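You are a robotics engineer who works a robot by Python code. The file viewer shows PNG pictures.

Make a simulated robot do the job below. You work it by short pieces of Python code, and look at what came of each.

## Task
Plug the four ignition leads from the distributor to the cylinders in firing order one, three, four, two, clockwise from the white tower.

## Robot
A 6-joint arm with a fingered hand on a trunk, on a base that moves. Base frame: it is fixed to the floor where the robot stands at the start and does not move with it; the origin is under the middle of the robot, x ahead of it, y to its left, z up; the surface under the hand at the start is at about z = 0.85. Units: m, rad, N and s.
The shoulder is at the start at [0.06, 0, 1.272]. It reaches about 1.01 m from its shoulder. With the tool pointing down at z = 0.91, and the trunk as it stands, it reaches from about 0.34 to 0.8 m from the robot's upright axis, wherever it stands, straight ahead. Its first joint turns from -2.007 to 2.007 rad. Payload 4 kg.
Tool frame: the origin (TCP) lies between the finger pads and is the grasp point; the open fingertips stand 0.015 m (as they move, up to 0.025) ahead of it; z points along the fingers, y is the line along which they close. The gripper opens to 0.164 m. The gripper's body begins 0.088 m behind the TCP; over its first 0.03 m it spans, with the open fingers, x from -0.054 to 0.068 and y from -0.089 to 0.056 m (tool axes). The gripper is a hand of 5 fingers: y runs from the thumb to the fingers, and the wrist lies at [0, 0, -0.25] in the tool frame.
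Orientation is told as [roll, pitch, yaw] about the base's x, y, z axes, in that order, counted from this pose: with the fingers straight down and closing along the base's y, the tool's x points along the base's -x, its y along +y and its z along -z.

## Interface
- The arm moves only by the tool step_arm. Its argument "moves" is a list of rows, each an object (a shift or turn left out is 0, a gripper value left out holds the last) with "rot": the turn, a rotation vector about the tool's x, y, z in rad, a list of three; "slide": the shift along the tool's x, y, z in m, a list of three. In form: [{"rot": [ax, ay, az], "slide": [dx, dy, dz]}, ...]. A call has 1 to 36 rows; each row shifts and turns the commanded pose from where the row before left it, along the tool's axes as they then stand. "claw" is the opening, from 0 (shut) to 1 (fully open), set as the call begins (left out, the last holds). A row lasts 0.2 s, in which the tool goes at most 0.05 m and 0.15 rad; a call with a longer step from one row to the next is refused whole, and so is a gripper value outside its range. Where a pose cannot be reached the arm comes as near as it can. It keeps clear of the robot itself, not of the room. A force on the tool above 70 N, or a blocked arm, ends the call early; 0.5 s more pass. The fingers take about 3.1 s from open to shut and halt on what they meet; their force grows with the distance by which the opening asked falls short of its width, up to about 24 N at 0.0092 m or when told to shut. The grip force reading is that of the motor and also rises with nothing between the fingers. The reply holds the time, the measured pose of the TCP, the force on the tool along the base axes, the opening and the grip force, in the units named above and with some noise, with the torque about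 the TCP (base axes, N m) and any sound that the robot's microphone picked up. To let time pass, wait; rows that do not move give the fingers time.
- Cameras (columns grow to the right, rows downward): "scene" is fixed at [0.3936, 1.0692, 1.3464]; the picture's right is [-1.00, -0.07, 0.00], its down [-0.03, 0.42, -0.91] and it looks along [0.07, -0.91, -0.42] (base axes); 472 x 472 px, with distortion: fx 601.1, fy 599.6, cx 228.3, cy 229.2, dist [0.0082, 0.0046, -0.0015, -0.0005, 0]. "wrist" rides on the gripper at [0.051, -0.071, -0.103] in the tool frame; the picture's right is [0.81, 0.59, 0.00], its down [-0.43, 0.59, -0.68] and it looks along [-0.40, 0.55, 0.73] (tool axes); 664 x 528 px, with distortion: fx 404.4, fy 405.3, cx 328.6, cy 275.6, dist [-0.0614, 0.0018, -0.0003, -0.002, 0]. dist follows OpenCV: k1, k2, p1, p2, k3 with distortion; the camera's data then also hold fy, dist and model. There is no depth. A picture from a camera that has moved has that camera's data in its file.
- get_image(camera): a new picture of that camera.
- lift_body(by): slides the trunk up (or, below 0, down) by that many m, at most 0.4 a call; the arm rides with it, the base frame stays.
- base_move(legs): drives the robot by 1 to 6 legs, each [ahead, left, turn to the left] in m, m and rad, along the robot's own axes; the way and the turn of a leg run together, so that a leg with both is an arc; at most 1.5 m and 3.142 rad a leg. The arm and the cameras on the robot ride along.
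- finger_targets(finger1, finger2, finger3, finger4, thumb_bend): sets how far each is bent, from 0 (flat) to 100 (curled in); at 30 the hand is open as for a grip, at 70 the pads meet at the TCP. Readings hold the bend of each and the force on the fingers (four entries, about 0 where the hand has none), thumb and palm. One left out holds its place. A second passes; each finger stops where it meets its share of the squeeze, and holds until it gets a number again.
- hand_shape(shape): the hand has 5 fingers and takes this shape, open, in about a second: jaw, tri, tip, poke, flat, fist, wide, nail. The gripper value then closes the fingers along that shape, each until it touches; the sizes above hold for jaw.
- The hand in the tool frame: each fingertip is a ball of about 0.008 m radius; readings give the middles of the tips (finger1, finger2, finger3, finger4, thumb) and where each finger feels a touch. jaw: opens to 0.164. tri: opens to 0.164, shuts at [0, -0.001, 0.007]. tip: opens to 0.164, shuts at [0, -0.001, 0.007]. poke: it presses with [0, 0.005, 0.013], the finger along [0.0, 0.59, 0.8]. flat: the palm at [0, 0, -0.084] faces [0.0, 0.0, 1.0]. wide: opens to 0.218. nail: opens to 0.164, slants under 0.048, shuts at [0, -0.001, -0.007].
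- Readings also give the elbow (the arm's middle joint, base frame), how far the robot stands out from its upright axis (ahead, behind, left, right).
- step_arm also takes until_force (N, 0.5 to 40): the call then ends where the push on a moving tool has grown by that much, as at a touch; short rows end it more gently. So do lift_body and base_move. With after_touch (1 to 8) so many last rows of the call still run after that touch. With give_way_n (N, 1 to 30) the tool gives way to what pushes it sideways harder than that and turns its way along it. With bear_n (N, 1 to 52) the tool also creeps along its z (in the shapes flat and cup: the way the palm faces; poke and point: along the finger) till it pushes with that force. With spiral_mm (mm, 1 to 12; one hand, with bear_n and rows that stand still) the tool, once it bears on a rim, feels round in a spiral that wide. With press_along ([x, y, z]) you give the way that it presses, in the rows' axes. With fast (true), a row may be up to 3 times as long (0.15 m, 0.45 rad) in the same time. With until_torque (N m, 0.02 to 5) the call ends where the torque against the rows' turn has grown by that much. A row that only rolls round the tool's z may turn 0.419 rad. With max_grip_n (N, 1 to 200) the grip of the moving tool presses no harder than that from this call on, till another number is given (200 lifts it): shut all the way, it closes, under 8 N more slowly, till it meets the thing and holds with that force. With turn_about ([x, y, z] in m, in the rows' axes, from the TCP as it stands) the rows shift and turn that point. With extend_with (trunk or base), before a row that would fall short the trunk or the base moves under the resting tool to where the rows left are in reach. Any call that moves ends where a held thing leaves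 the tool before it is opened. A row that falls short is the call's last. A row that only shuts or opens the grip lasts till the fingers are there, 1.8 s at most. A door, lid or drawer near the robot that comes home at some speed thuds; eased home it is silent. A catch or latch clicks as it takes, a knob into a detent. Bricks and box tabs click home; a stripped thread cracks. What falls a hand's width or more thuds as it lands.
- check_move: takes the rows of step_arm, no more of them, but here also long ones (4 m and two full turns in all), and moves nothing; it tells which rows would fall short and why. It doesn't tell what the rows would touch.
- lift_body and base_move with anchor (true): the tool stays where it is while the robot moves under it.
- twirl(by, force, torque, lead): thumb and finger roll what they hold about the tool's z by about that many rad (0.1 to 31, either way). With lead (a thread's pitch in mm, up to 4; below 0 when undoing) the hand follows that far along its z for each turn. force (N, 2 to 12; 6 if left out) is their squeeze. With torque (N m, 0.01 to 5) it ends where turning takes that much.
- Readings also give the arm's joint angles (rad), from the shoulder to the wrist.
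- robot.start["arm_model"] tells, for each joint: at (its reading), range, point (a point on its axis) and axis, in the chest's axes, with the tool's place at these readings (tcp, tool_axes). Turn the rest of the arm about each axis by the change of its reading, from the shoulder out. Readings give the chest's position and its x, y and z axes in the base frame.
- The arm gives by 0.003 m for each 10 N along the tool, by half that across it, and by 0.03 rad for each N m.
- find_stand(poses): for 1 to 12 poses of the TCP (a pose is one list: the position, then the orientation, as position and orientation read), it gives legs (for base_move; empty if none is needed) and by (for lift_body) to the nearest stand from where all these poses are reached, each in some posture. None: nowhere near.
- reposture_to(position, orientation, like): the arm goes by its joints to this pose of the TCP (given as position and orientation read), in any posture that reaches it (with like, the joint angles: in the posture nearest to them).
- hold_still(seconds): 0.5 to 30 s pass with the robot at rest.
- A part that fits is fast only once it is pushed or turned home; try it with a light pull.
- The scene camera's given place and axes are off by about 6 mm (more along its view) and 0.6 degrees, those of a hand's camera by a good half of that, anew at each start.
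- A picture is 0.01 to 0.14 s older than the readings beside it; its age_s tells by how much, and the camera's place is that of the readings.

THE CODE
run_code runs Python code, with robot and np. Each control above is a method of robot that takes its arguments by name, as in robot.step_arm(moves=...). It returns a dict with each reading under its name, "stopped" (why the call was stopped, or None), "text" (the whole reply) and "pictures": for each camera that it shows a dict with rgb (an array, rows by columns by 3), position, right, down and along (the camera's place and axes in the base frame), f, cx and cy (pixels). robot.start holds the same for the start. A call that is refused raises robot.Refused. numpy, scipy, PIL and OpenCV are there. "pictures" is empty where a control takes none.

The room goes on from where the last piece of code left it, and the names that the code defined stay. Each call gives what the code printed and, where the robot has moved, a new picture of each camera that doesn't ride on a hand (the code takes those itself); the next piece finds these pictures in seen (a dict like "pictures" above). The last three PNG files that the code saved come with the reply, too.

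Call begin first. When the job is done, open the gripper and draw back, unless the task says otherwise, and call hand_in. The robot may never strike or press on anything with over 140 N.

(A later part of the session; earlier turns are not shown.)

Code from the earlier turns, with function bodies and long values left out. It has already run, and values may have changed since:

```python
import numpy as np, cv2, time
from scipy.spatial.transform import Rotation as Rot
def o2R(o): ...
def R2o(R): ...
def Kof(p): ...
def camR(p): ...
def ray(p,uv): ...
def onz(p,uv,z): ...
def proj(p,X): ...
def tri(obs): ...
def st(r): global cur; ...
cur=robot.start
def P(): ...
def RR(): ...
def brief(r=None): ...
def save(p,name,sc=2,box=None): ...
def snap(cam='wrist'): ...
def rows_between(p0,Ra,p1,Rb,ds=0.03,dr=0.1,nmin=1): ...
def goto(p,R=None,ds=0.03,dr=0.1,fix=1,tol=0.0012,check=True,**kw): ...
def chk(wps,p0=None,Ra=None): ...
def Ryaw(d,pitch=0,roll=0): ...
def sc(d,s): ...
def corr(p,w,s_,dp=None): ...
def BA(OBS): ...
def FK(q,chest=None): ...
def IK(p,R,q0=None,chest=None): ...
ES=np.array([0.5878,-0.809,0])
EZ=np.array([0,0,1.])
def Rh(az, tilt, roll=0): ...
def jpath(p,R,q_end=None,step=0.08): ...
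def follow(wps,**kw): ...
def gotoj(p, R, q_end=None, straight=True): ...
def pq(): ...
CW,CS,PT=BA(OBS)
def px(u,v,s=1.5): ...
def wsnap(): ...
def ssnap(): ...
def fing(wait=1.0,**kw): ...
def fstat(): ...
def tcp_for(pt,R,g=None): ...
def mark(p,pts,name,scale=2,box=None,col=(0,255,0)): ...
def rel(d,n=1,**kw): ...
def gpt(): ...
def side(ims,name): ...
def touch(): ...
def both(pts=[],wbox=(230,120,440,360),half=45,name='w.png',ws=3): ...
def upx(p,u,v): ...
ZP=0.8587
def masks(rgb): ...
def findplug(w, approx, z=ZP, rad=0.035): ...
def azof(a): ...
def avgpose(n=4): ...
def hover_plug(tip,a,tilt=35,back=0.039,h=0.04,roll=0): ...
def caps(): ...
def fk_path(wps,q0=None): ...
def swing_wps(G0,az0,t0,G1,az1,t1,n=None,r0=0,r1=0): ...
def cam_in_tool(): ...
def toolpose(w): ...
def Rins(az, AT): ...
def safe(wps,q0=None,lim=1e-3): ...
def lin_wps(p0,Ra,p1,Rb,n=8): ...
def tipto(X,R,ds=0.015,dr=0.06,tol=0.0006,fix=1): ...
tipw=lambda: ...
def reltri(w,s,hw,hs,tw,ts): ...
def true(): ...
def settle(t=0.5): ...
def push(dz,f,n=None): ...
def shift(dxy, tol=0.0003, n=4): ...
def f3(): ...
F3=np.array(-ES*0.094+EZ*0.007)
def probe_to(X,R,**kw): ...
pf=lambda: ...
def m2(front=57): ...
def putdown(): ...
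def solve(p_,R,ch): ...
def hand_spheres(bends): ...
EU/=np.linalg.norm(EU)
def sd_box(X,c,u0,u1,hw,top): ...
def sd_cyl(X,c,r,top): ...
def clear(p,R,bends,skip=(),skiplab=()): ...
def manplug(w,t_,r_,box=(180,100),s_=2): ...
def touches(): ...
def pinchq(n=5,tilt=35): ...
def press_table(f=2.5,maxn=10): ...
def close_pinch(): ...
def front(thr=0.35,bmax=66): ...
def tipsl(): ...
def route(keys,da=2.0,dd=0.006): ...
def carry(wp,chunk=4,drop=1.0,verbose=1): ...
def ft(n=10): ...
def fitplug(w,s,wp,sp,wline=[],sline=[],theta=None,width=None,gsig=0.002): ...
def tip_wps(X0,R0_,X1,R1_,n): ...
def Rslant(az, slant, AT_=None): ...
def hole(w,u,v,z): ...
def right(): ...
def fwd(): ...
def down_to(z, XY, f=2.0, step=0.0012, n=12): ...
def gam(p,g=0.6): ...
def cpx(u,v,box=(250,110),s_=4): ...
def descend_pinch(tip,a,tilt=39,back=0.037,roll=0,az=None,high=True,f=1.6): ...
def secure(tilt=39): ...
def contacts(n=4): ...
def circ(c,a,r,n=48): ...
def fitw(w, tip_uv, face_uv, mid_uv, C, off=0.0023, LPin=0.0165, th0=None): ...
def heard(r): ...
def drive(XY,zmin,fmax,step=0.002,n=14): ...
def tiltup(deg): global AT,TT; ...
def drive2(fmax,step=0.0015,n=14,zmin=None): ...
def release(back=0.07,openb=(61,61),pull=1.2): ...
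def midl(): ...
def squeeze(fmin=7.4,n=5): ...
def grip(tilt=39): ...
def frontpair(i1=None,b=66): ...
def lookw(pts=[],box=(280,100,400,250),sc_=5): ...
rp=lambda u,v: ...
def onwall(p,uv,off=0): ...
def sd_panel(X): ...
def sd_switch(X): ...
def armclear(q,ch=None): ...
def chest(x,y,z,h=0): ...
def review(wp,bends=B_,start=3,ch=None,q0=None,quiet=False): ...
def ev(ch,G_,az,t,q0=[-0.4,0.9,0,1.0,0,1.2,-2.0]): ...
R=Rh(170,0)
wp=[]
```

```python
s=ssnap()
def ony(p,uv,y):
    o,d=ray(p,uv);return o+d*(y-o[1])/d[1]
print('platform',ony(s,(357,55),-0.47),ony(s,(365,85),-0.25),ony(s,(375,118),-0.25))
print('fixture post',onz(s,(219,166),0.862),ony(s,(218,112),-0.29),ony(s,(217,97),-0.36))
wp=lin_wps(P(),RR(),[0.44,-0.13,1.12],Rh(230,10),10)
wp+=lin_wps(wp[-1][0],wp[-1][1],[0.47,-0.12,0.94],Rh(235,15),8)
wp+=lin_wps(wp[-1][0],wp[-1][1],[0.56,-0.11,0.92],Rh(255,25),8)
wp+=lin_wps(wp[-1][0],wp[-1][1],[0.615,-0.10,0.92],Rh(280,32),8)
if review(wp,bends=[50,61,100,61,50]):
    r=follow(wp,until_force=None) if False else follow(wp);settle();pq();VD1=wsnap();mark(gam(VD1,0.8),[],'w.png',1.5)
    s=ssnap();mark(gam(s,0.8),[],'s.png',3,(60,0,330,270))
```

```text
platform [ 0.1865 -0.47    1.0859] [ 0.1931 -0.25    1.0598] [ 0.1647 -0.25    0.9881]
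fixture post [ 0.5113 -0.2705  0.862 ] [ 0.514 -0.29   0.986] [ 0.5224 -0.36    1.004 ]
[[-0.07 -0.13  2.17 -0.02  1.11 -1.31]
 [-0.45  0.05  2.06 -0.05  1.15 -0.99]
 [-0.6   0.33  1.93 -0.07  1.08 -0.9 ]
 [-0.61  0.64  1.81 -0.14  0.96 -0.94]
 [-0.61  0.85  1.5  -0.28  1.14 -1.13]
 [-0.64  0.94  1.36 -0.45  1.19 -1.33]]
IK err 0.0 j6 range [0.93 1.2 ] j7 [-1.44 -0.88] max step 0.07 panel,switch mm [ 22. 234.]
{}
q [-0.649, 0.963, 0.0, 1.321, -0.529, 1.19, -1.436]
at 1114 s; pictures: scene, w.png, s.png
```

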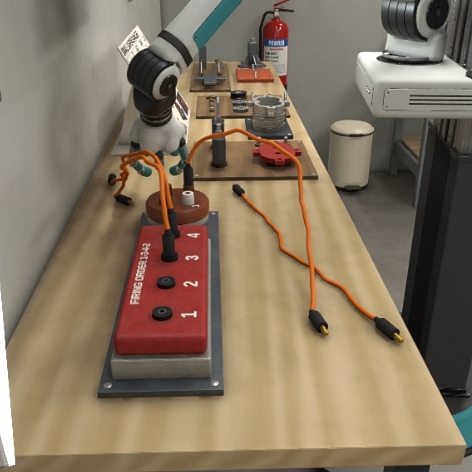

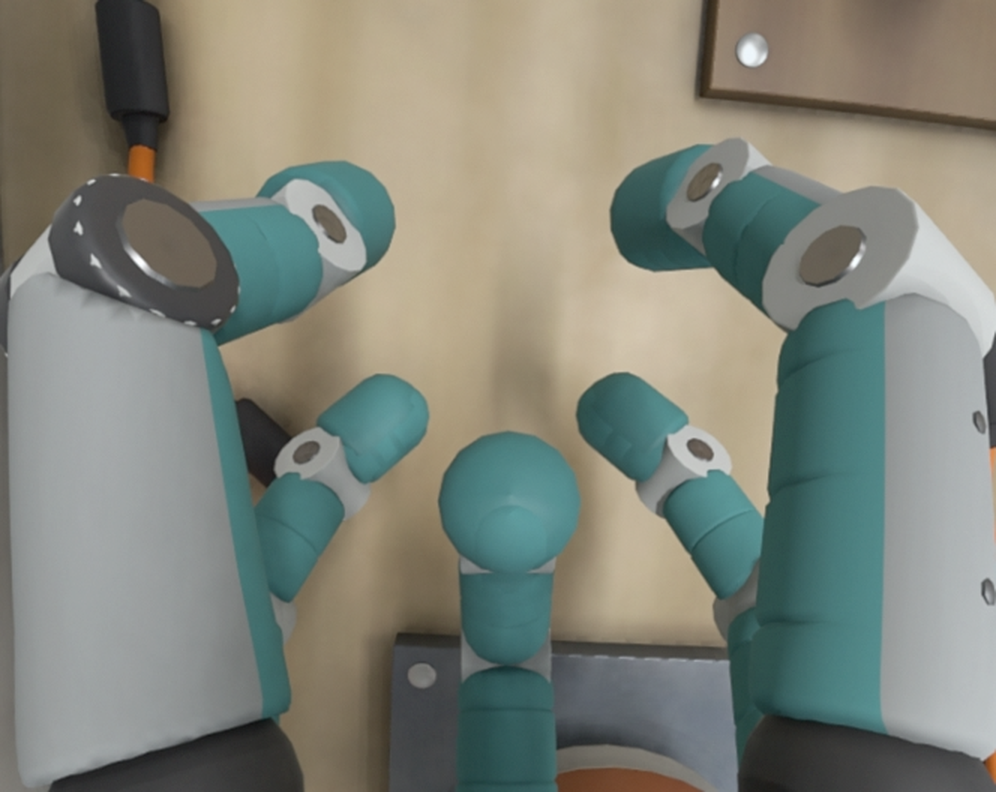

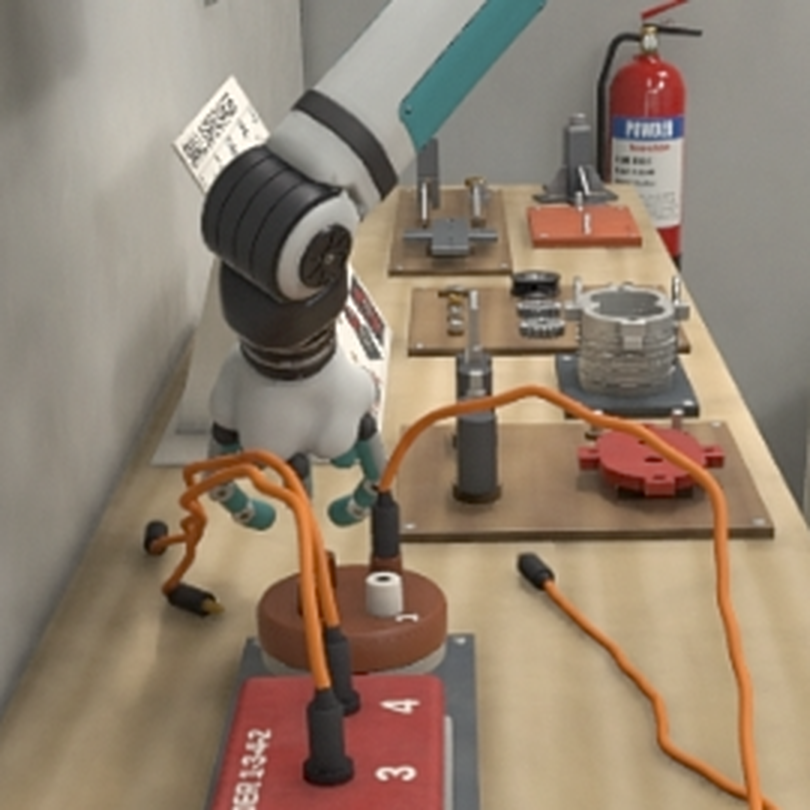

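```python
p_,R_,J=FK(np.array(cur['joint angles']))
X=[J[3]+(J[4]-J[3])*u for u in np.linspace(0.3,1,8)]
ax=(J[4]-J[3]);ax/=np.linalg.norm(ax);n=np.cross(ax,X[4]-s['position']);n/=np.linalg.norm(n)
pts=X+[x+n*0.06 for x in X]+[x-n*0.06 for x in X]
mark(gam(s,0.8),pts,'s.png',4,(90,0,290,200))
Rp=Rh(225,25)
BP=[64,64,30,64,64]
def pw(X,R=None): R=Rp if R is None else R;return (np.array(X)-R@F3,R)
wp=[pw([0.64,-0.06,0.90]),pw([0.645,-0.028,0.875]),pw([0.67,-0.022,0.861]),pw([0.665,-0.08,0.861]),pw([0.68,-0.125,0.861]),pw([0.70,-0.125,0.861])]
review(wp,BP,0)
```

```text
[[-0.5   0.93  1.27 -0.12  1.36 -0.87]
 [-0.54  1.03  1.15 -0.11  1.38 -0.84]
 [-0.53  1.12  1.02 -0.11  1.41 -0.85]
 [-0.46  1.03  1.19 -0.14  1.34 -0.9 ]
 [-0.39  1.02  1.21 -0.17  1.32 -0.95]
 [-0.38  1.08  1.11 -0.17  1.37 -0.97]]
IK err 0.0027 j6 range [1.32 1.41] j7 [-0.97 -0.84] max step 0.169 panel,switch mm [-24. 241.]
{'table': (1.9, 'f3.tip'), 'plate': (21.8, 'f3.tip'), 'wall': (14.3, 'wrist')}
at 1114 s; pictures: s.png
```

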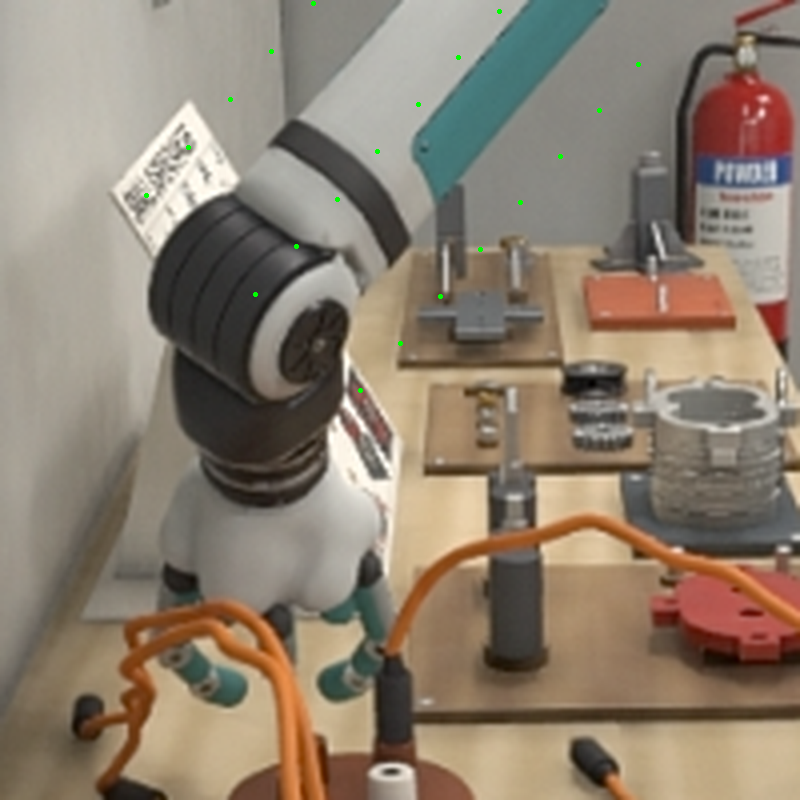

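```python
def armclear(q,ch=None):
    p,R,J=FK(q,ch)
    X=np.array([J[3]+(J[4]-J[3])*u for u in np.linspace(0,1,13)]+[J[2]]+[J[4]]+[p+R@np.array([0,0,z]) for z in (-0.2,-0.15,-0.1,-0.05)]+[p+R@(ES*0.095-EZ*0.113)])
    r=np.array([0.045]*13+[0.075]+[0.056]+[0.05,0.05,0.06,0.07,0.025])
    return (sd_panel(X)-r).min(),(sd_switch(X)-r).min()
for az,lean in [(250,-15),(260,-15),(245,-18),(235,-15)]:
    Rp=Rot.from_rotvec(EU*np.radians(lean)).as_matrix()@Rh(az,27)
    wp=[pw([0.63,-0.06,0.90]),pw([0.645,-0.028,0.875]),pw([0.675,-0.022,0.861]),pw([0.665,-0.08,0.861]),pw([0.68,-0.125,0.861]),pw([0.70,-0.125,0.861])]
    print(az,lean,np.round(Rp[:,2],2));review(wp,BP,0,quiet=True)
    print(clear(*wp[2],BP,skiplab=('f3.tip','f3.2'))[:4])
```

```text
250 -15 [ 0.08 -0.4  -0.91]
IK err 0.0 j6 range [0.92 1.06] j7 [-1.03 -0.9 ] max step 0.182 panel,switch mm [ 19. 254.]
{'table': (1.8, 'f3.tip'), 'plate': (22.0, 'f3.tip')}
[(25.1, 'table', 'f2.tip'), (35.1, 'plate', 'f3.1'), (55.1, 'cap', 'f2.0'), (63.2, 'TB', 'palm')]
260 -15 [ 0.15 -0.42 -0.89]
IK err 0.0 j6 range [0.88 1.03] j7 [-1.12 -1.  ] max step 0.181 panel,switch mm [ 22. 255.]
{'table': (1.9, 'f3.tip'), 'plate': (22.0, 'f3.tip')}
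[(28.0, 'table', 'f2.tip'), (34.7, 'plate', 'f3.1'), (64.4, 'cap', 'palm'), (67.6, 'TB', 'palm')]
245 -18 [ 0.09 -0.38 -0.92]
IK err 0.0 j6 range [0.87 1.02] j7 [-0.92 -0.79] max step 0.177 panel,switch mm [ 25. 261.]
{'table': (1.8, 'f3.tip'), 'plate': (21.9, 'f3.tip')}
[(20.3, 'table', 'f2.tip'), (34.2, 'plate', 'f3.1'), (48.1, 'cap', 'f2.0'), (57.9, 'TB', 'palm')]
235 -15 [-0.02 -0.35 -0.94]
IK err 0.0 j6 range [0.96 1.1 ] j7 [-0.89 -0.75] max step 0.182 panel,switch mm [ 16. 255.]
{'table': (1.8, 'f3.tip'), 'plate': (21.8, 'f3.tip')}
[(21.7, 'table', 'f2.tip'), (35.7, 'plate', 'f3.1'), (39.4, 'cap', 'f2.1'), (57.4, 'TB', 'palm')]
at 1114 s; pictures: none, as the robot has not moved
```

```python
Rp=Rot.from_rotvec(EU*np.radians(-15)).as_matrix()@Rh(255,27)
p1,_=pw([0.62,-0.045,0.895]);print(p1)
wp=lin_wps(P(),RR(),p1,Rp,6)
if review(wp,[45,48,30,48,45],0):
    follow(wp);settle()
    fing(finger1=45,thumb_bend=45,finger2=48,finger4=48,wait=0.5);fing(finger3=30,wait=2.5);fing(finger1=64,thumb_bend=64,finger2=64,finger4=64,wait=0.8);fstat();true()
    probe_to([0.643,-0.03,0.872],Rp,ds=0.01,until_force=4);settle();print(pf(),cur['mean force'])
    w=wsnap();s=ssnap()
    side([mark(gam(w,0.8),[[0.665,-0.044,ZP],[0.706,-0.077,ZP]],None,1.2),mark(gam(s,0.8),[pf()],None,5,(90,120,190,240))],'w.png')
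```

```text
[ 0.5875 -0.124   0.9348]
[[-0.64  0.93  1.37 -0.52  1.16 -1.35]
 [-0.64  0.9   1.41 -0.52  1.12 -1.27]
 [-0.63  0.87  1.46 -0.51  1.09 -1.19]
 [-0.63  0.84  1.51 -0.51  1.06 -1.11]
 [-0.62  0.81  1.55 -0.51  1.02 -1.02]
 [-0.62  0.78  1.6  -0.51  0.99 -0.93]]
IK err 0.0 j6 range [0.99 1.16] j7 [-1.35 -0.93] max step 0.086 panel,switch mm [ 40. 248.]
{'table': (9.8, 'f3.tip'), 'plate': (17.1, 'f3.tip')}
bend [64.0, 64.0, 30.0, 64.0, 64.0] ff [0.0, 0.1, 0.0, 0.0, 0.1, 0.1] tips(s,l,z)mm [[16.9, 11.4, 5.7], [-6.8, 19.1, 7.1], [-89.2, 0.7, 7.1], [-7.0, -18.9, 7.4], [17.2, -12.2, 6.6]]
[ 0.6447 -0.0286  0.8712] [-0.03, 0.16, -0.15]
at 1125 s; pictures: scene, w.png
```

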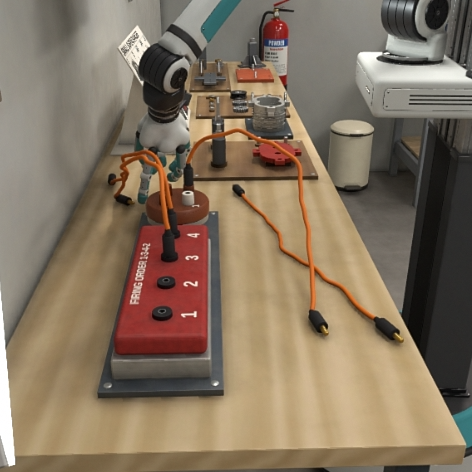

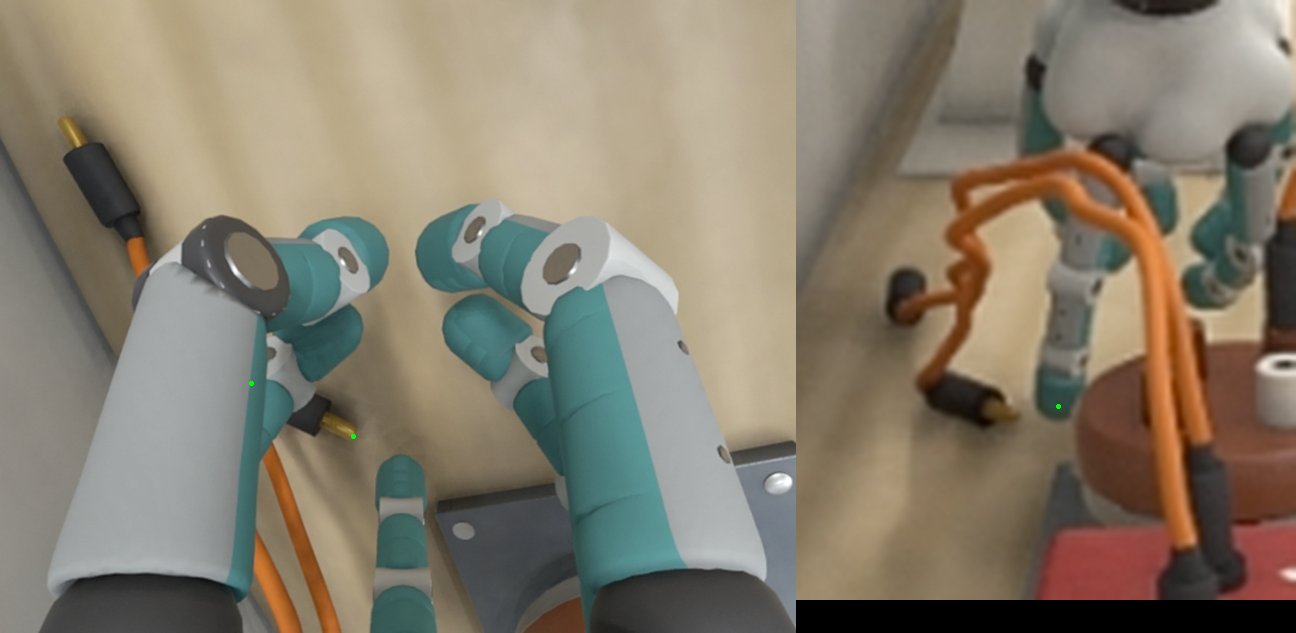

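```python
def sweep(pts,R=None,ds=0.006):
    R=Rp if R is None else R
    wp=[];a=pf()
    for b in pts:
        b=np.array(b,float);n=int(np.linalg.norm(b-a)/ds)+1
        wp+=[(a+(b-a)*u-R@F3,R) for u in np.linspace(0,1,n+1)[1:]];a=b
    if not review(wp,BP,0,quiet=True): print('NOT OK');return
    r=follow(wp,until_force=4);settle();print(pf(),cur['mean force'],cur['finger forces'])
def look2(pts=[],sb=(90,120,190,240)):
    w=wsnap();s=ssnap()
    side([mark(gam(w,0.8),pts,None,1.2),mark(gam(s,0.8),pts,None,5,sb)],'w.png');return w,s
Bt=np.array([0.706,-0.077,0.861])
arc=lambda c,r,a0,a1,n=6:[np.array(c)+r*np.array([np.cos(np.radians(a)),np.sin(np.radians(a)),0]) for a in np.linspace(a0,a1,n)]
sweep([[0.66,-0.024,0.863],[0.680,-0.030,0.861]]+arc(Bt,0.048,125,190))
w,s=look2()
```

```text
IK err 0.0 j6 range [0.93 1.04] j7 [-1.   -0.96] max step 0.026 panel,switch mm [ 33. 260.]
{'table': (1.9, 'f3.tip'), 'plate': (18.6, 'f3.tip')}
[ 0.6584 -0.0854  0.8626] [-0.32, -0.5, 0.04] [0.0, 0.0, 0.3, 0.0, 0.0, 0.0]
at 1130 s; pictures: scene, w.png
```

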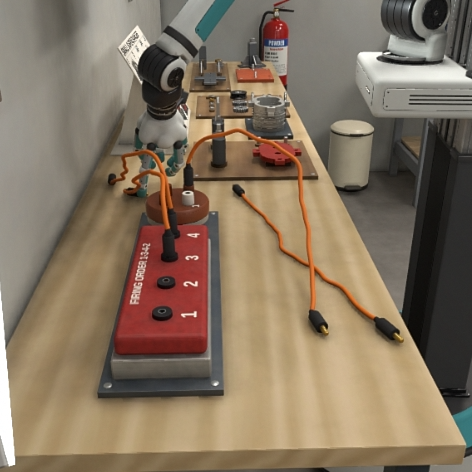

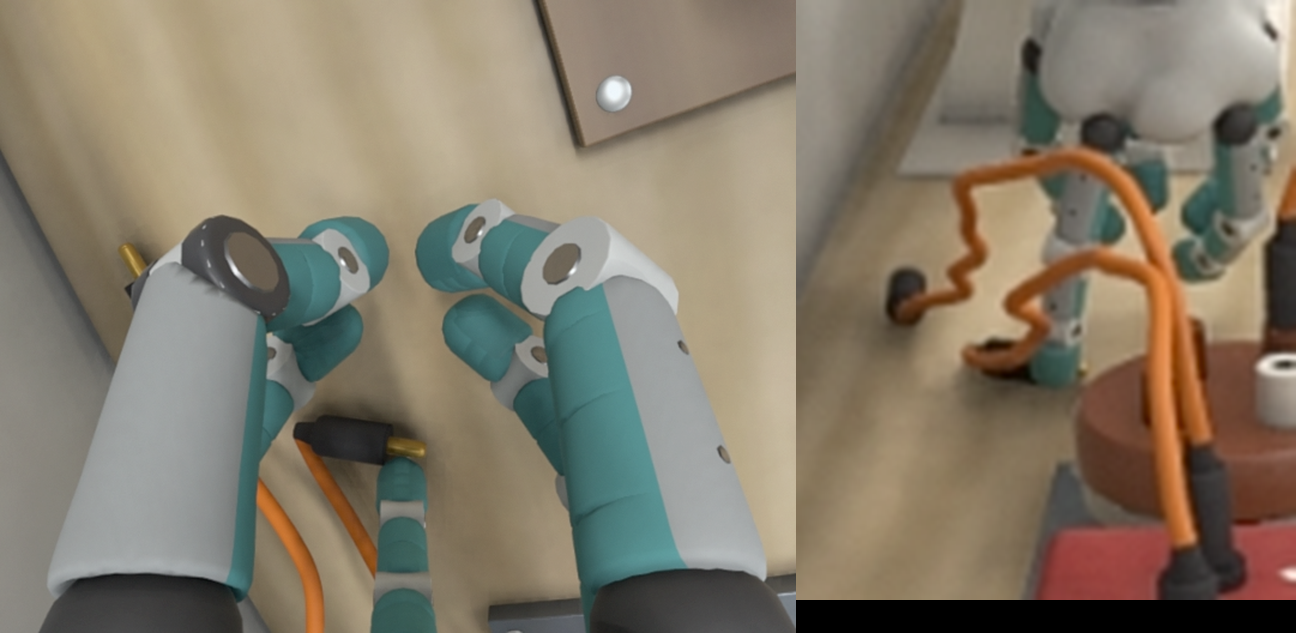

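```python
t_=onz(w,px(424,449,1.2),ZP);b_=onz(w,px(295,430,1.2),ZP);print(t_,b_,azof(t_-b_),np.linalg.norm(b_[:2]-PT['c3'][:2]))
sweep([[0.664,-0.095,0.8605],[0.664,-0.125,0.8605]])
w,s=look2()
```

```text
[ 0.6447 -0.0963  0.8587] [ 0.7006 -0.1122  0.8587] 164.1503735576387 0.4404441193066895
IK err 0.0 j6 range [0.88 0.93] j7 [-1.01 -0.99] max step 0.01 panel,switch mm [ 38. 323.]
{'table': (1.4, 'f3.tip')}
[ 0.6649 -0.1261  0.8591] [-0.14, 0.14, 0.42] [0.0, 0.0, 0.1, 0.0, 0.0, 0.0]
at 1133 s; pictures: scene, w.png
```

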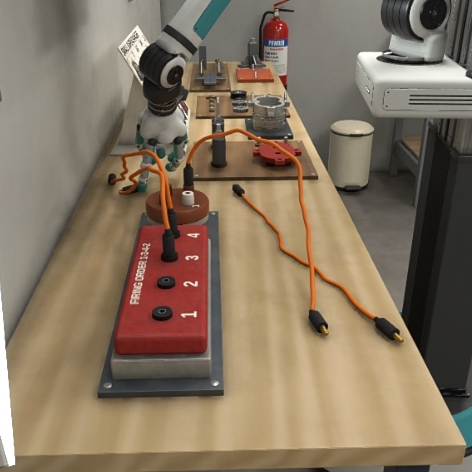

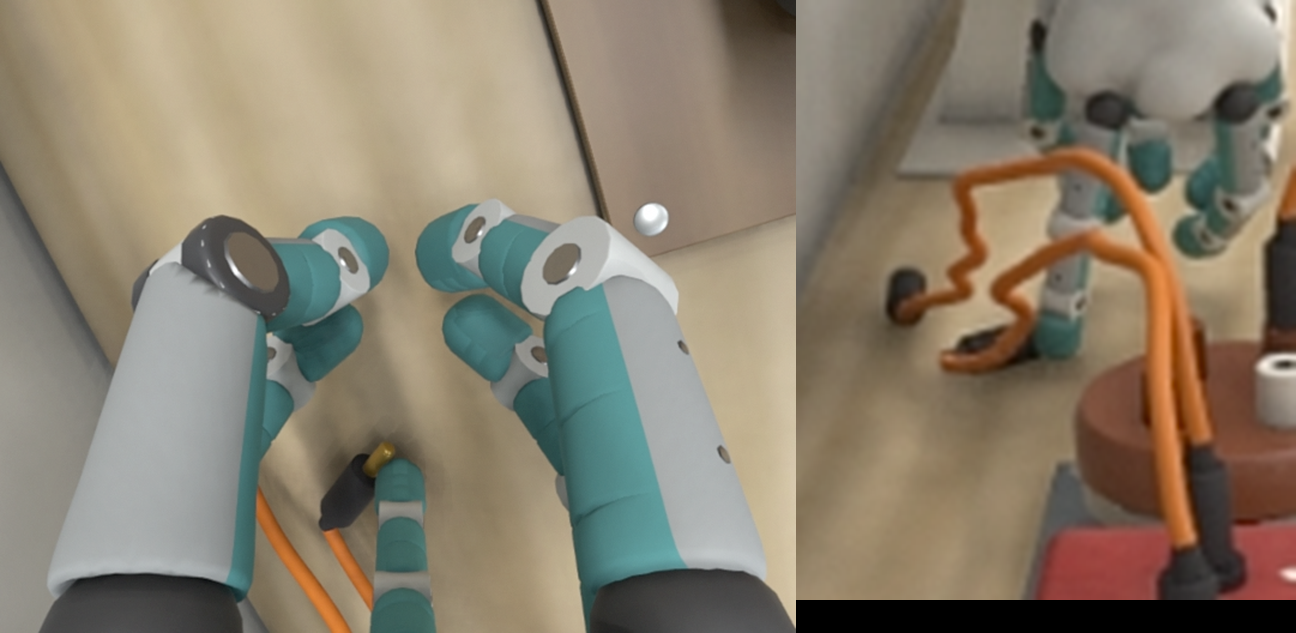

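```python
sweep([[0.648,-0.112,0.8605]])
w,s=look2(sb=(100,160,160,220))
side([mark(gam(w,0.8),[],None,3,(200,300,400,528)),mark(gam(s,0.8),[],None,10,(100,160,160,220))],'w.png')
```

```text
IK err 0.0 j6 range [0.88 0.88] j7 [-1.   -0.97] max step 0.009 panel,switch mm [ 40. 348.]
{'table': (0.3, 'f3.tip')}
[ 0.6476 -0.1124  0.8613] [-0.38, -0.06, 0.16] [0.0, 0.0, 0.0, 0.1, 0.0, 0.1]
at 1135 s; pictures: scene, w.png
```

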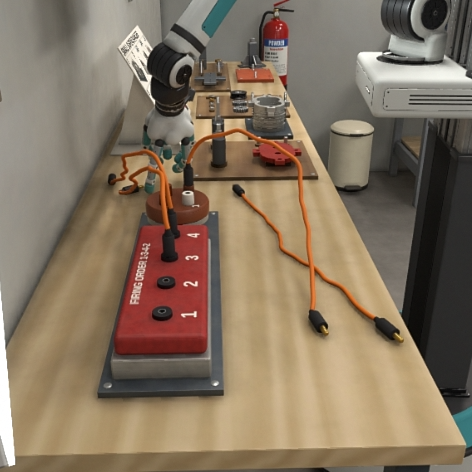

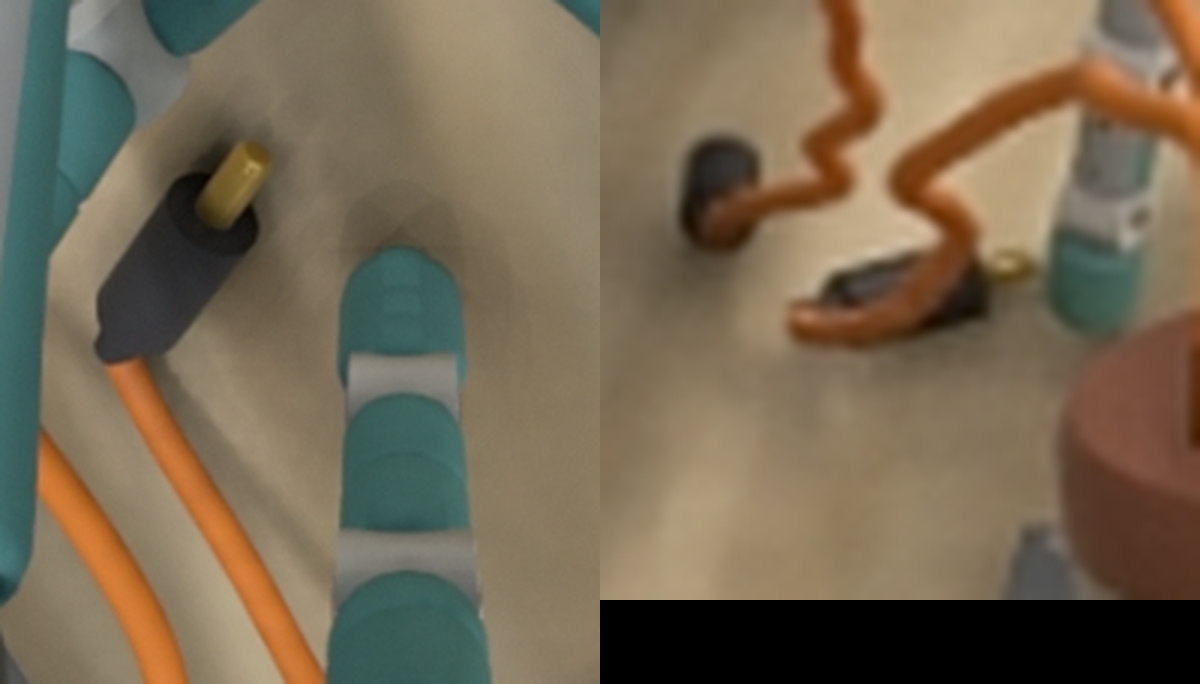

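```python
cw=lambda u,v,box,sc_:(np.array([u,v],float)+.5)/sc_-.5+np.array(box[:2])
t_,r1=tri([(w,cw(254,150,(200,300),3)),(s,cw(1028-600,263,(100,160),10))]);b_,r2=tri([(w,cw(113,350,(200,300),3)),(s,cw(803-600,318,(100,160),10))])
print(t_,r1,b_,r2,azof(t_-b_),np.linalg.norm(t_-b_))
print(onz(w,cw(113,350,(200,300),3),0.8555),onz(w,cw(254,150,(200,300),3),0.87))
a_=(t_-b_)/np.linalg.norm(t_-b_);G_=t_-a_*0.035;print(G_)
for t in (0,8):
    wp=[(tcp_for([G_[0],G_[1],0.89],Rh(azof(a_),t)),Rh(azof(a_),t))]+route([([G_[0],G_[1],0.86],azof(a_)%360,t),([0.675,-0.135,0.865],290,t)],da=10)
    review(wp,[50,61,100,61,50],0)
```

```text
[ 0.667  -0.1416  0.8579] [array([-2. ,  0.8]), array([0.4, 0.2])] [ 0.7083 -0.1037  0.8594] [array([-0.8,  0.3]), array([0.2, 0.1])] -137.43660436866318 0.05601818575508874
[ 0.7108 -0.1009  0.8555] [ 0.6591 -0.1483  0.87  ]
[ 0.6928 -0.1179  0.8588]
[[-0.37  0.96  1.29  0.    0.89 -1.  ]
 [-0.37  1.01  1.28  0.    0.85 -1.17]
 [-0.37  1.    1.3   0.    0.84 -1.35]
 [-0.37  0.99  1.31  0.    0.84 -1.52]
 [-0.36  0.99  1.32  0.    0.83 -1.69]
 [-0.36  0.98  1.34  0.    0.83 -1.86]
 [-0.36  0.97  1.35  0.    0.82 -2.03]
 [-0.35  0.96  1.36  0.    0.82 -2.2 ]]
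IK err 0.0 j6 range [0.82 0.89] j7 [-2.2 -1. ] max step 0.172 panel,switch mm [-10. 358.]
{'table': (1.4, 'f1.tip')}
[[-0.39  1.06  1.1  -0.05  1.11 -0.96]
 [-0.4   1.1   1.11 -0.08  1.05 -1.1 ]
 [-0.4   1.08  1.15 -0.1   1.02 -1.25]
 [-0.41  1.06  1.19 -0.12  0.99 -1.4 ]
 [-0.41  1.04  1.23 -0.14  0.95 -1.55]
 [-0.41  1.01  1.27 -0.16  0.92 -1.7 ]
 [-0.41  0.99  1.31 -0.18  0.88 -1.86]
 [-0.41  0.97  1.35 -0.19  0.83 -2.02]]
IK err 0.0 j6 range [0.83 1.11] j7 [-2.02 -0.96] max step 0.157 panel,switch mm [-11. 332.]
{'wall': (14.8, 'wrist'), 'table': (0.9, 'f4.tip')}
at 1135 s; pictures: none, as the robot has not moved
```

```python
sweep([[0.63,-0.08,0.885]])
p0=P();r=st(robot.lift_body(by=-0.12,anchor=True));print(r['stopped']);settle();print(P()-p0,cur['chest position']);pq()
fing(finger1=45,thumb_bend=45,finger2=48,finger4=48,wait=0.5);fing(finger3=100,wait=2.5);fing(finger1=55,thumb_bend=55,finger2=61,finger4=61,wait=0.8);true();fstat()
R=Rh(222.5,4)
wp=lin_wps(P(),RR(),[0.64,-0.14,0.90],R,6)+lin_wps([0.64,-0.14,0.90],R,tcp_for([G_[0],G_[1],0.89],R),R,6)
if review(wp,[55,61,100,61,55],0):
    follow(wp,until_force=5);settle();w,s=look2([t_,b_])
```

```text
IK err 0.0 j6 range [0.88 0.93] j7 [-0.97 -0.95] max step 0.008 panel,switch mm [ 45. 325.]
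{'table': (5.1, 'f3.tip')}
[ 0.629 -0.08   0.885] [-0.08, -0.11, 0.08] [0.1, 0.1, 0.0, 0.0, 0.0, 0.0]
None
[-0.0004 -0.0009 -0.0002] [0.022, -0.3566, 1.084]
q [-0.564, 0.567, 0.0, 1.642, -0.487, 1.108, -1.061]
bend [55.0, 61.0, 100.0, 61.0, 55.0] ff [0.0, 0.1, 0.0, 0.0, 0.1, 0.0] tips(s,l,z)mm [[31.9, 23.5, 7.3], [-8.4, 25.7, 6.0], [21.5, 0.9, -46.8], [-8.8, -25.2, 7.2], [30.9, -23.1, 7.1]]
[[-0.53  0.59  1.6  -0.41  1.11 -1.05]
 [-0.47  0.63  1.52 -0.26  1.1  -1.02]
 [-0.42  0.67  1.47 -0.1   1.09 -0.99]
 [-0.39  0.71  1.41 -0.03  1.09 -0.98]
 [-0.39  0.76  1.32 -0.03  1.12 -0.98]
 [-0.39  0.81  1.23 -0.03  1.16 -0.98]]
IK err 0.0 j6 range [1.07 1.18] j7 [-1.05 -0.98] max step 0.077 panel,switch mm [ 18. 329.]
{}
at 1153 s; pictures: scene, w.png
```

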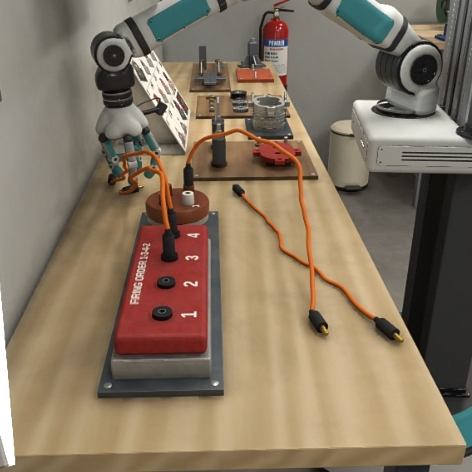

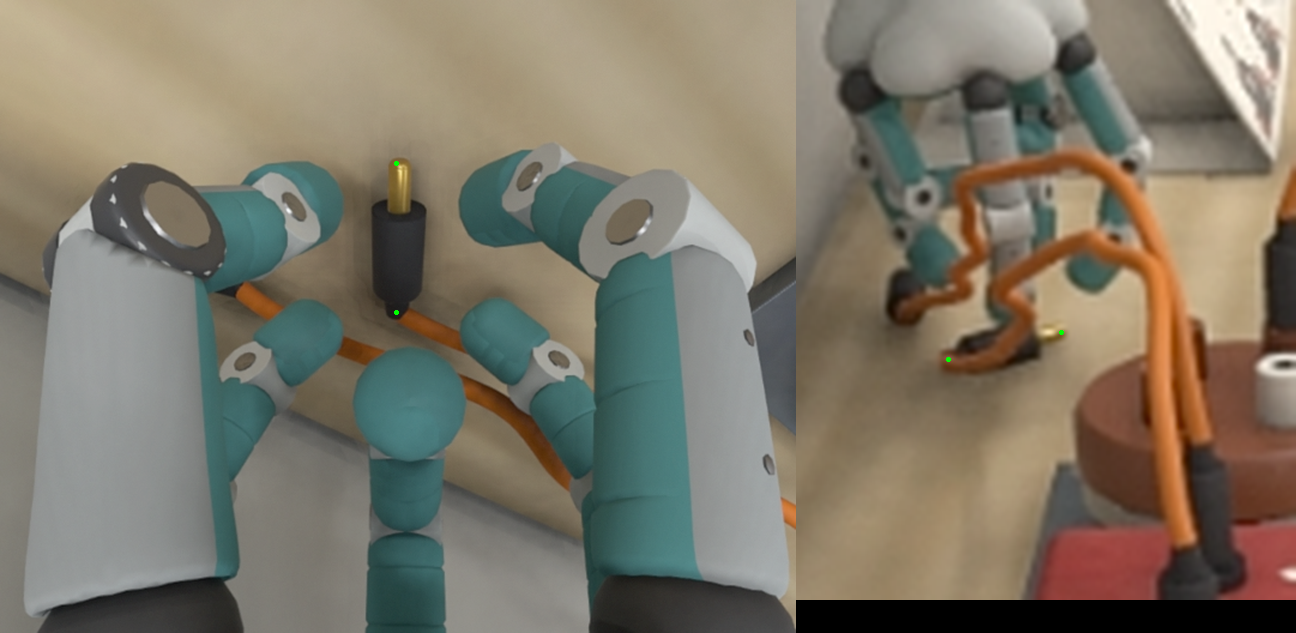

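```python
tip=onz(w,px(399,160,1.2),ZP);rear=onz(w,px(397,312,1.2),ZP);a=(tip-rear)/np.linalg.norm(tip-rear);print(tip,rear,azof(a))
descend_pinch(tip,a,tilt=4,back=0.032,high=True,f=1.2)
fing(finger2=100,finger4=100,wait=0.5);fstat();squeeze(6.0,3)
rel([0,0,0.004],2);settle();print(caps(),cur['mean force'],cur['finger forces'])
G0=caps();az0=azof(a)%360
wp=route([(G0,az0,4),([0.682,-0.143,0.863],265,4),([0.675,-0.149,0.863],298,4)])
if review(wp,[55,66,100,66,55],0):
    carry(wp,chunk=8);print(cur['mean force'])
w,s=look2()
```

```text
[ 0.6654 -0.1419  0.8587] [ 0.7084 -0.1033  0.8587] -138.07157932822844
xy err [-0.7  0.6]
press [ 0.6915 -0.122   0.8582] [0.0, 4.0, 0.0, 0.7, 0.1, 0.1] [-0.3, 0.14, 3.59]
bend [55.0, 68.0, 100.0, 66.0, 55.0] ff [0.0, 3.9, 0.0, 7.2, 0.0, 0.0] tips(s,l,z)mm [[31.9, 23.5, 7.3], [-4.5, 12.0, 5.2], [21.5, 0.9, -46.8], [-3.9, -16.3, 6.8], [30.9, -23.1, 7.1]]
['finger4'] 68.0 67.0 6.9 8.3 [[-3.9, 13.1, 4.7], [-1.6, -14.9, 5.1]]
[ 0.6882 -0.1222  0.8638] [0.31, 0.4, -0.51] [0.0, 6.9, 0.0, 7.0, 0.1, 0.1]
[[-0.38  0.85  1.24 -0.03  1.12 -1.  ]
 [-0.38  0.83  1.27 -0.05  1.1  -1.24]
 [-0.37  0.82  1.3  -0.06  1.07 -1.48]
 [-0.37  0.8   1.33 -0.07  1.04 -1.71]
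 [-0.37  0.78  1.36 -0.08  1.02 -1.95]
 [-0.36  0.76  1.39 -0.08  0.99 -2.18]]
IK err 0.0 j6 range [0.97 1.12] j7 [-2.28 -1.  ] max step 0.034 panel,switch mm [ 34. 351.]
{'table': (3.6, 'f4.tip')}
0 [ 0.687 -0.133  0.865] [0.0, 7.0, 0.0, 7.0, 0.0] z [4.4, 5.3] sep 28.0 l -0.9
8 [ 0.685 -0.139  0.864] [0.0, 7.0, 0.0, 7.0, 0.1] z [5.1, 5.5] sep 28.0 l -0.9
16 [ 0.683 -0.146  0.865] [0.0, 7.1, 0.0, 7.0, 0.1] z [5.4, 5.2] sep 28.0 l -0.9
24 [ 0.679 -0.148  0.865] [0.0, 7.0, 0.0, 7.0, 0.0] z [4.9, 5.1] sep 28.0 l -0.9
32 [ 0.677 -0.151  0.865] [0.1, 7.1, 0.0, 7.0, 0.2] z [5.2, 5.0] sep 28.0 l -0.9
[-0.1, 0.04, -0.17]
at 1176 s; pictures: scene, w.png
```

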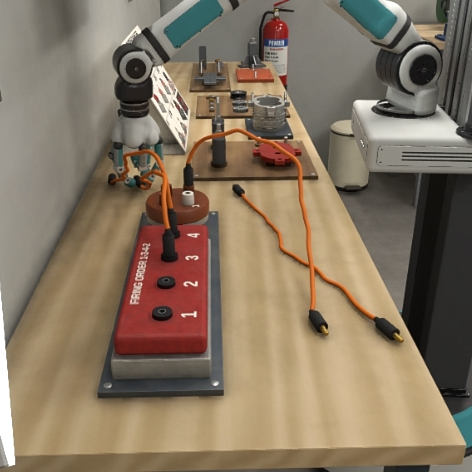

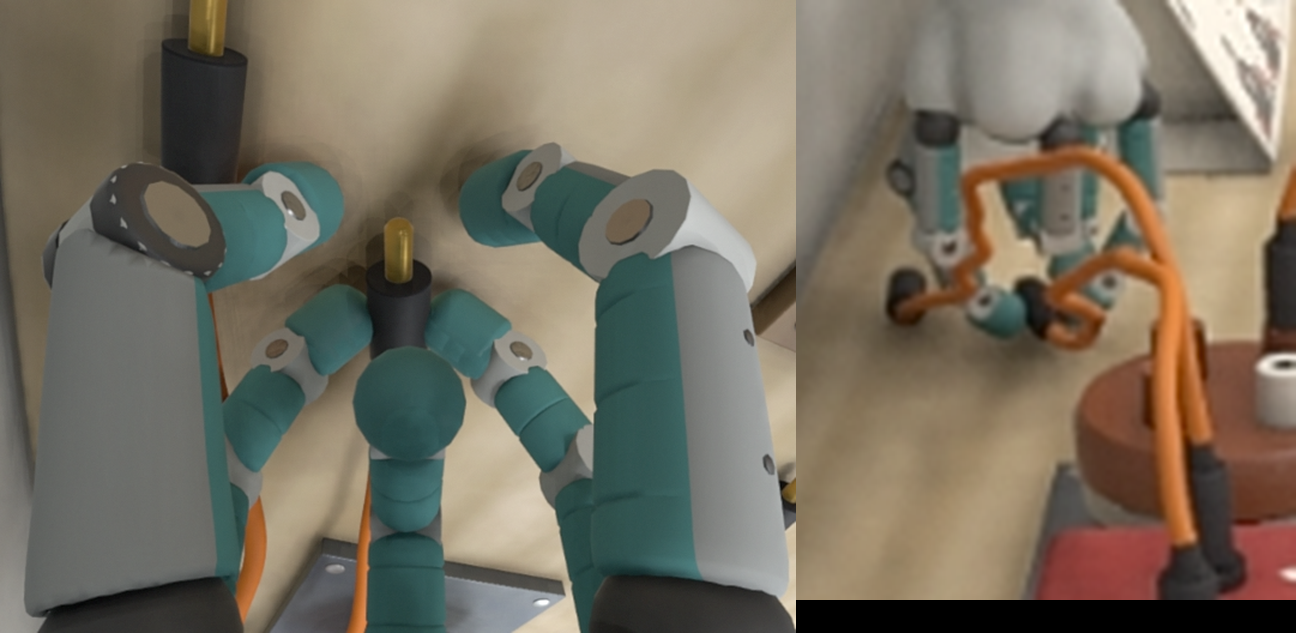

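```python
wp=route([(caps(),298,4),([0.668,-0.143,0.863],290,4)])
carry(wp,chunk=8,verbose=0)
rel([0,0,-0.005],4,until_force=1.5);settle();print(caps(),cur['mean force'])
fing(finger2=61,finger4=61,wait=0.5);true()
rel([0,0,0.022],4);settle();G1=caps()
wp=route([(G1,290,4),([0.667,-0.138,0.885],290,39)],da=4)
if review(wp,[57,61,100,61,57],0):
    follow(wp);fing(finger1=57,thumb_bend=57,wait=0.5);settle()
    w=wsnap();s=ssnap();side([mark(w,[],None,2,(180,100,490,400)),mark(gam(s,0.8),[],None,5,(90,110,200,230))],'w.png')
```

```text
[ 0.669  -0.1437  0.8586] [0.45, 0.22, 0.85]
[[-0.41  0.73  1.41 -0.16  1.02 -2.06]
 [-0.44  0.73  1.4  -0.24  1.03 -1.99]
 [-0.47  0.74  1.4  -0.31  1.05 -1.93]
 [-0.49  0.76  1.39 -0.39  1.08 -1.86]
 [-0.52  0.77  1.38 -0.45  1.11 -1.81]
 [-0.54  0.79  1.36 -0.52  1.14 -1.75]
 [-0.57  0.81  1.35 -0.58  1.18 -1.71]
 [-0.59  0.83  1.33 -0.64  1.21 -1.66]
 [-0.61  0.86  1.32 -0.69  1.26 -1.62]]
IK err 0.0 j6 range [1.02 1.26] j7 [-2.06 -1.62] max step 0.077 panel,switch mm [ 33. 252.]
{'table': (22.3, 'f4.tip')}
at 1188 s; pictures: scene, w.png
```

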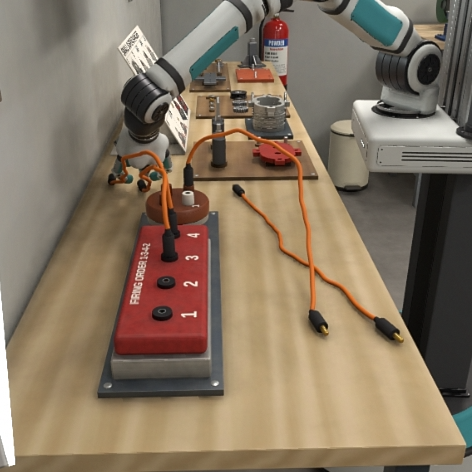

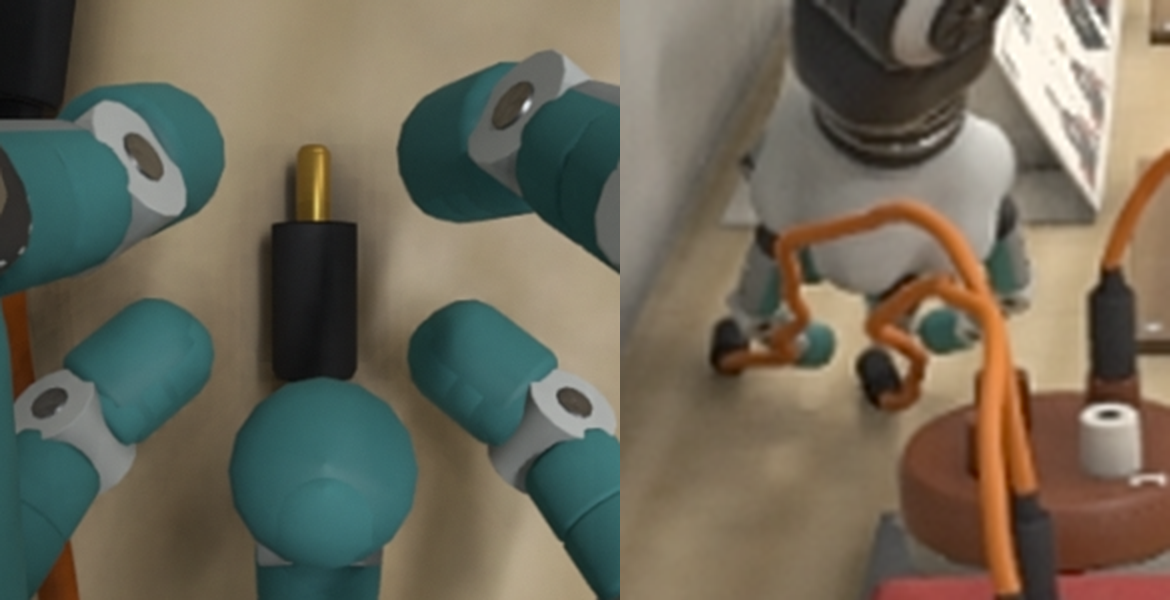

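```python
tip,a=manplug(w,(314,145),(315,378))
descend_pinch(tip,a,back=0.041,high=True)
print(cur['finger forces'])
w=wsnap();mark(w,[tip],'w.png',2,(180,100,490,400))
```

```text
[ 0.6769 -0.1761  0.8587] -69.9492332503276 len 0.047963747580987724
xy err [-1.6 -1.3]
xy err [-0.2  0.1]
press [ 0.6609 -0.1366  0.8581] [0.0, 1.7, 0.0, 2.0, 0.1, 0.1] [0.24, 0.09, 3.39]
[0.0, 1.7, 0.0, 2.0, 0.1, 0.1]
at 1198 s; pictures: scene, w.png
```

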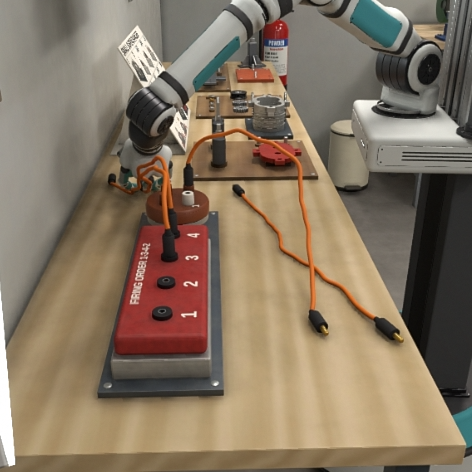

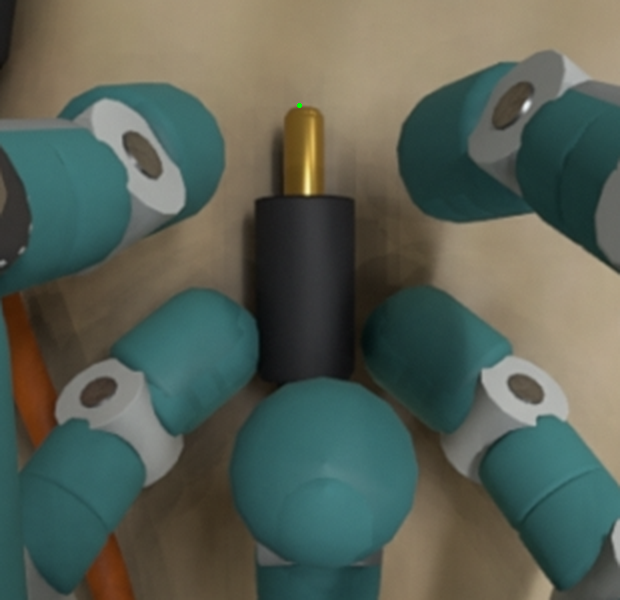

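```python
i1=grip();frontpair(i1);print(caps())
```

```text
bend [56.0, 67.0, 100.0, 67.0, 56.0] ff [0.1, 5.6, 0.1, 5.6, 0.1, 0.0] tips(s,l,z)mm [[29.4, 21.3, 7.4], [-4.1, 13.9, 4.9], [21.5, 0.9, -46.8], [-2.4, -14.5, 5.7], [30.0, -21.4, 7.1]]
['finger2', 'finger4'] 68.0 68.0 8.0 8.0 [[-2.3, 14.3, 5.4], [-1.3, -13.7, 5.0]]
contact down f2,f4, sep, z2,z4 (mm) [ 5.8  4.2 16.2  5.1  5.2] [0.1, 8.0, 0.1, 8.1, 0.0, 0.0]
bend [66.0, 68.0, 100.0, 68.0, 65.0] ff [1.8, 7.9, 0.0, 8.2, 1.4, 0.1] tips(s,l,z)mm [[13.7, 10.9, 6.0], [-3.5, 14.3, 5.2], [21.5, 0.9, -46.8], [-2.6, -14.0, 5.0], [13.0, -9.6, 5.0]]
bend [65.0, 68.0, 100.0, 68.0, 66.0] ff [0.5, 8.3, 0.0, 7.1, 2.1, 0.0] tips(s,l,z)mm [[13.2, 10.7, 7.3], [-3.8, 12.1, 5.1], [21.5, 0.9, -46.8], [-3.2, -14.0, 6.1], [11.9, -9.3, 5.9]]
F [-0.01   -0.2567 -0.3033] T [0.0067 0.0067 0.0033] sdT [0.0094 0.0262 0.0125]
contacts s,l,z [[10.6, 4.7, 10.9], [-3.8, 7.8, 4.9], [nan, nan, nan], [-2.9, -9.4, 5.6], [8.7, -5.3, 9.1]]
[ 0.6636 -0.1381  0.8723]
at 1213 s; pictures: scene, w.png
```

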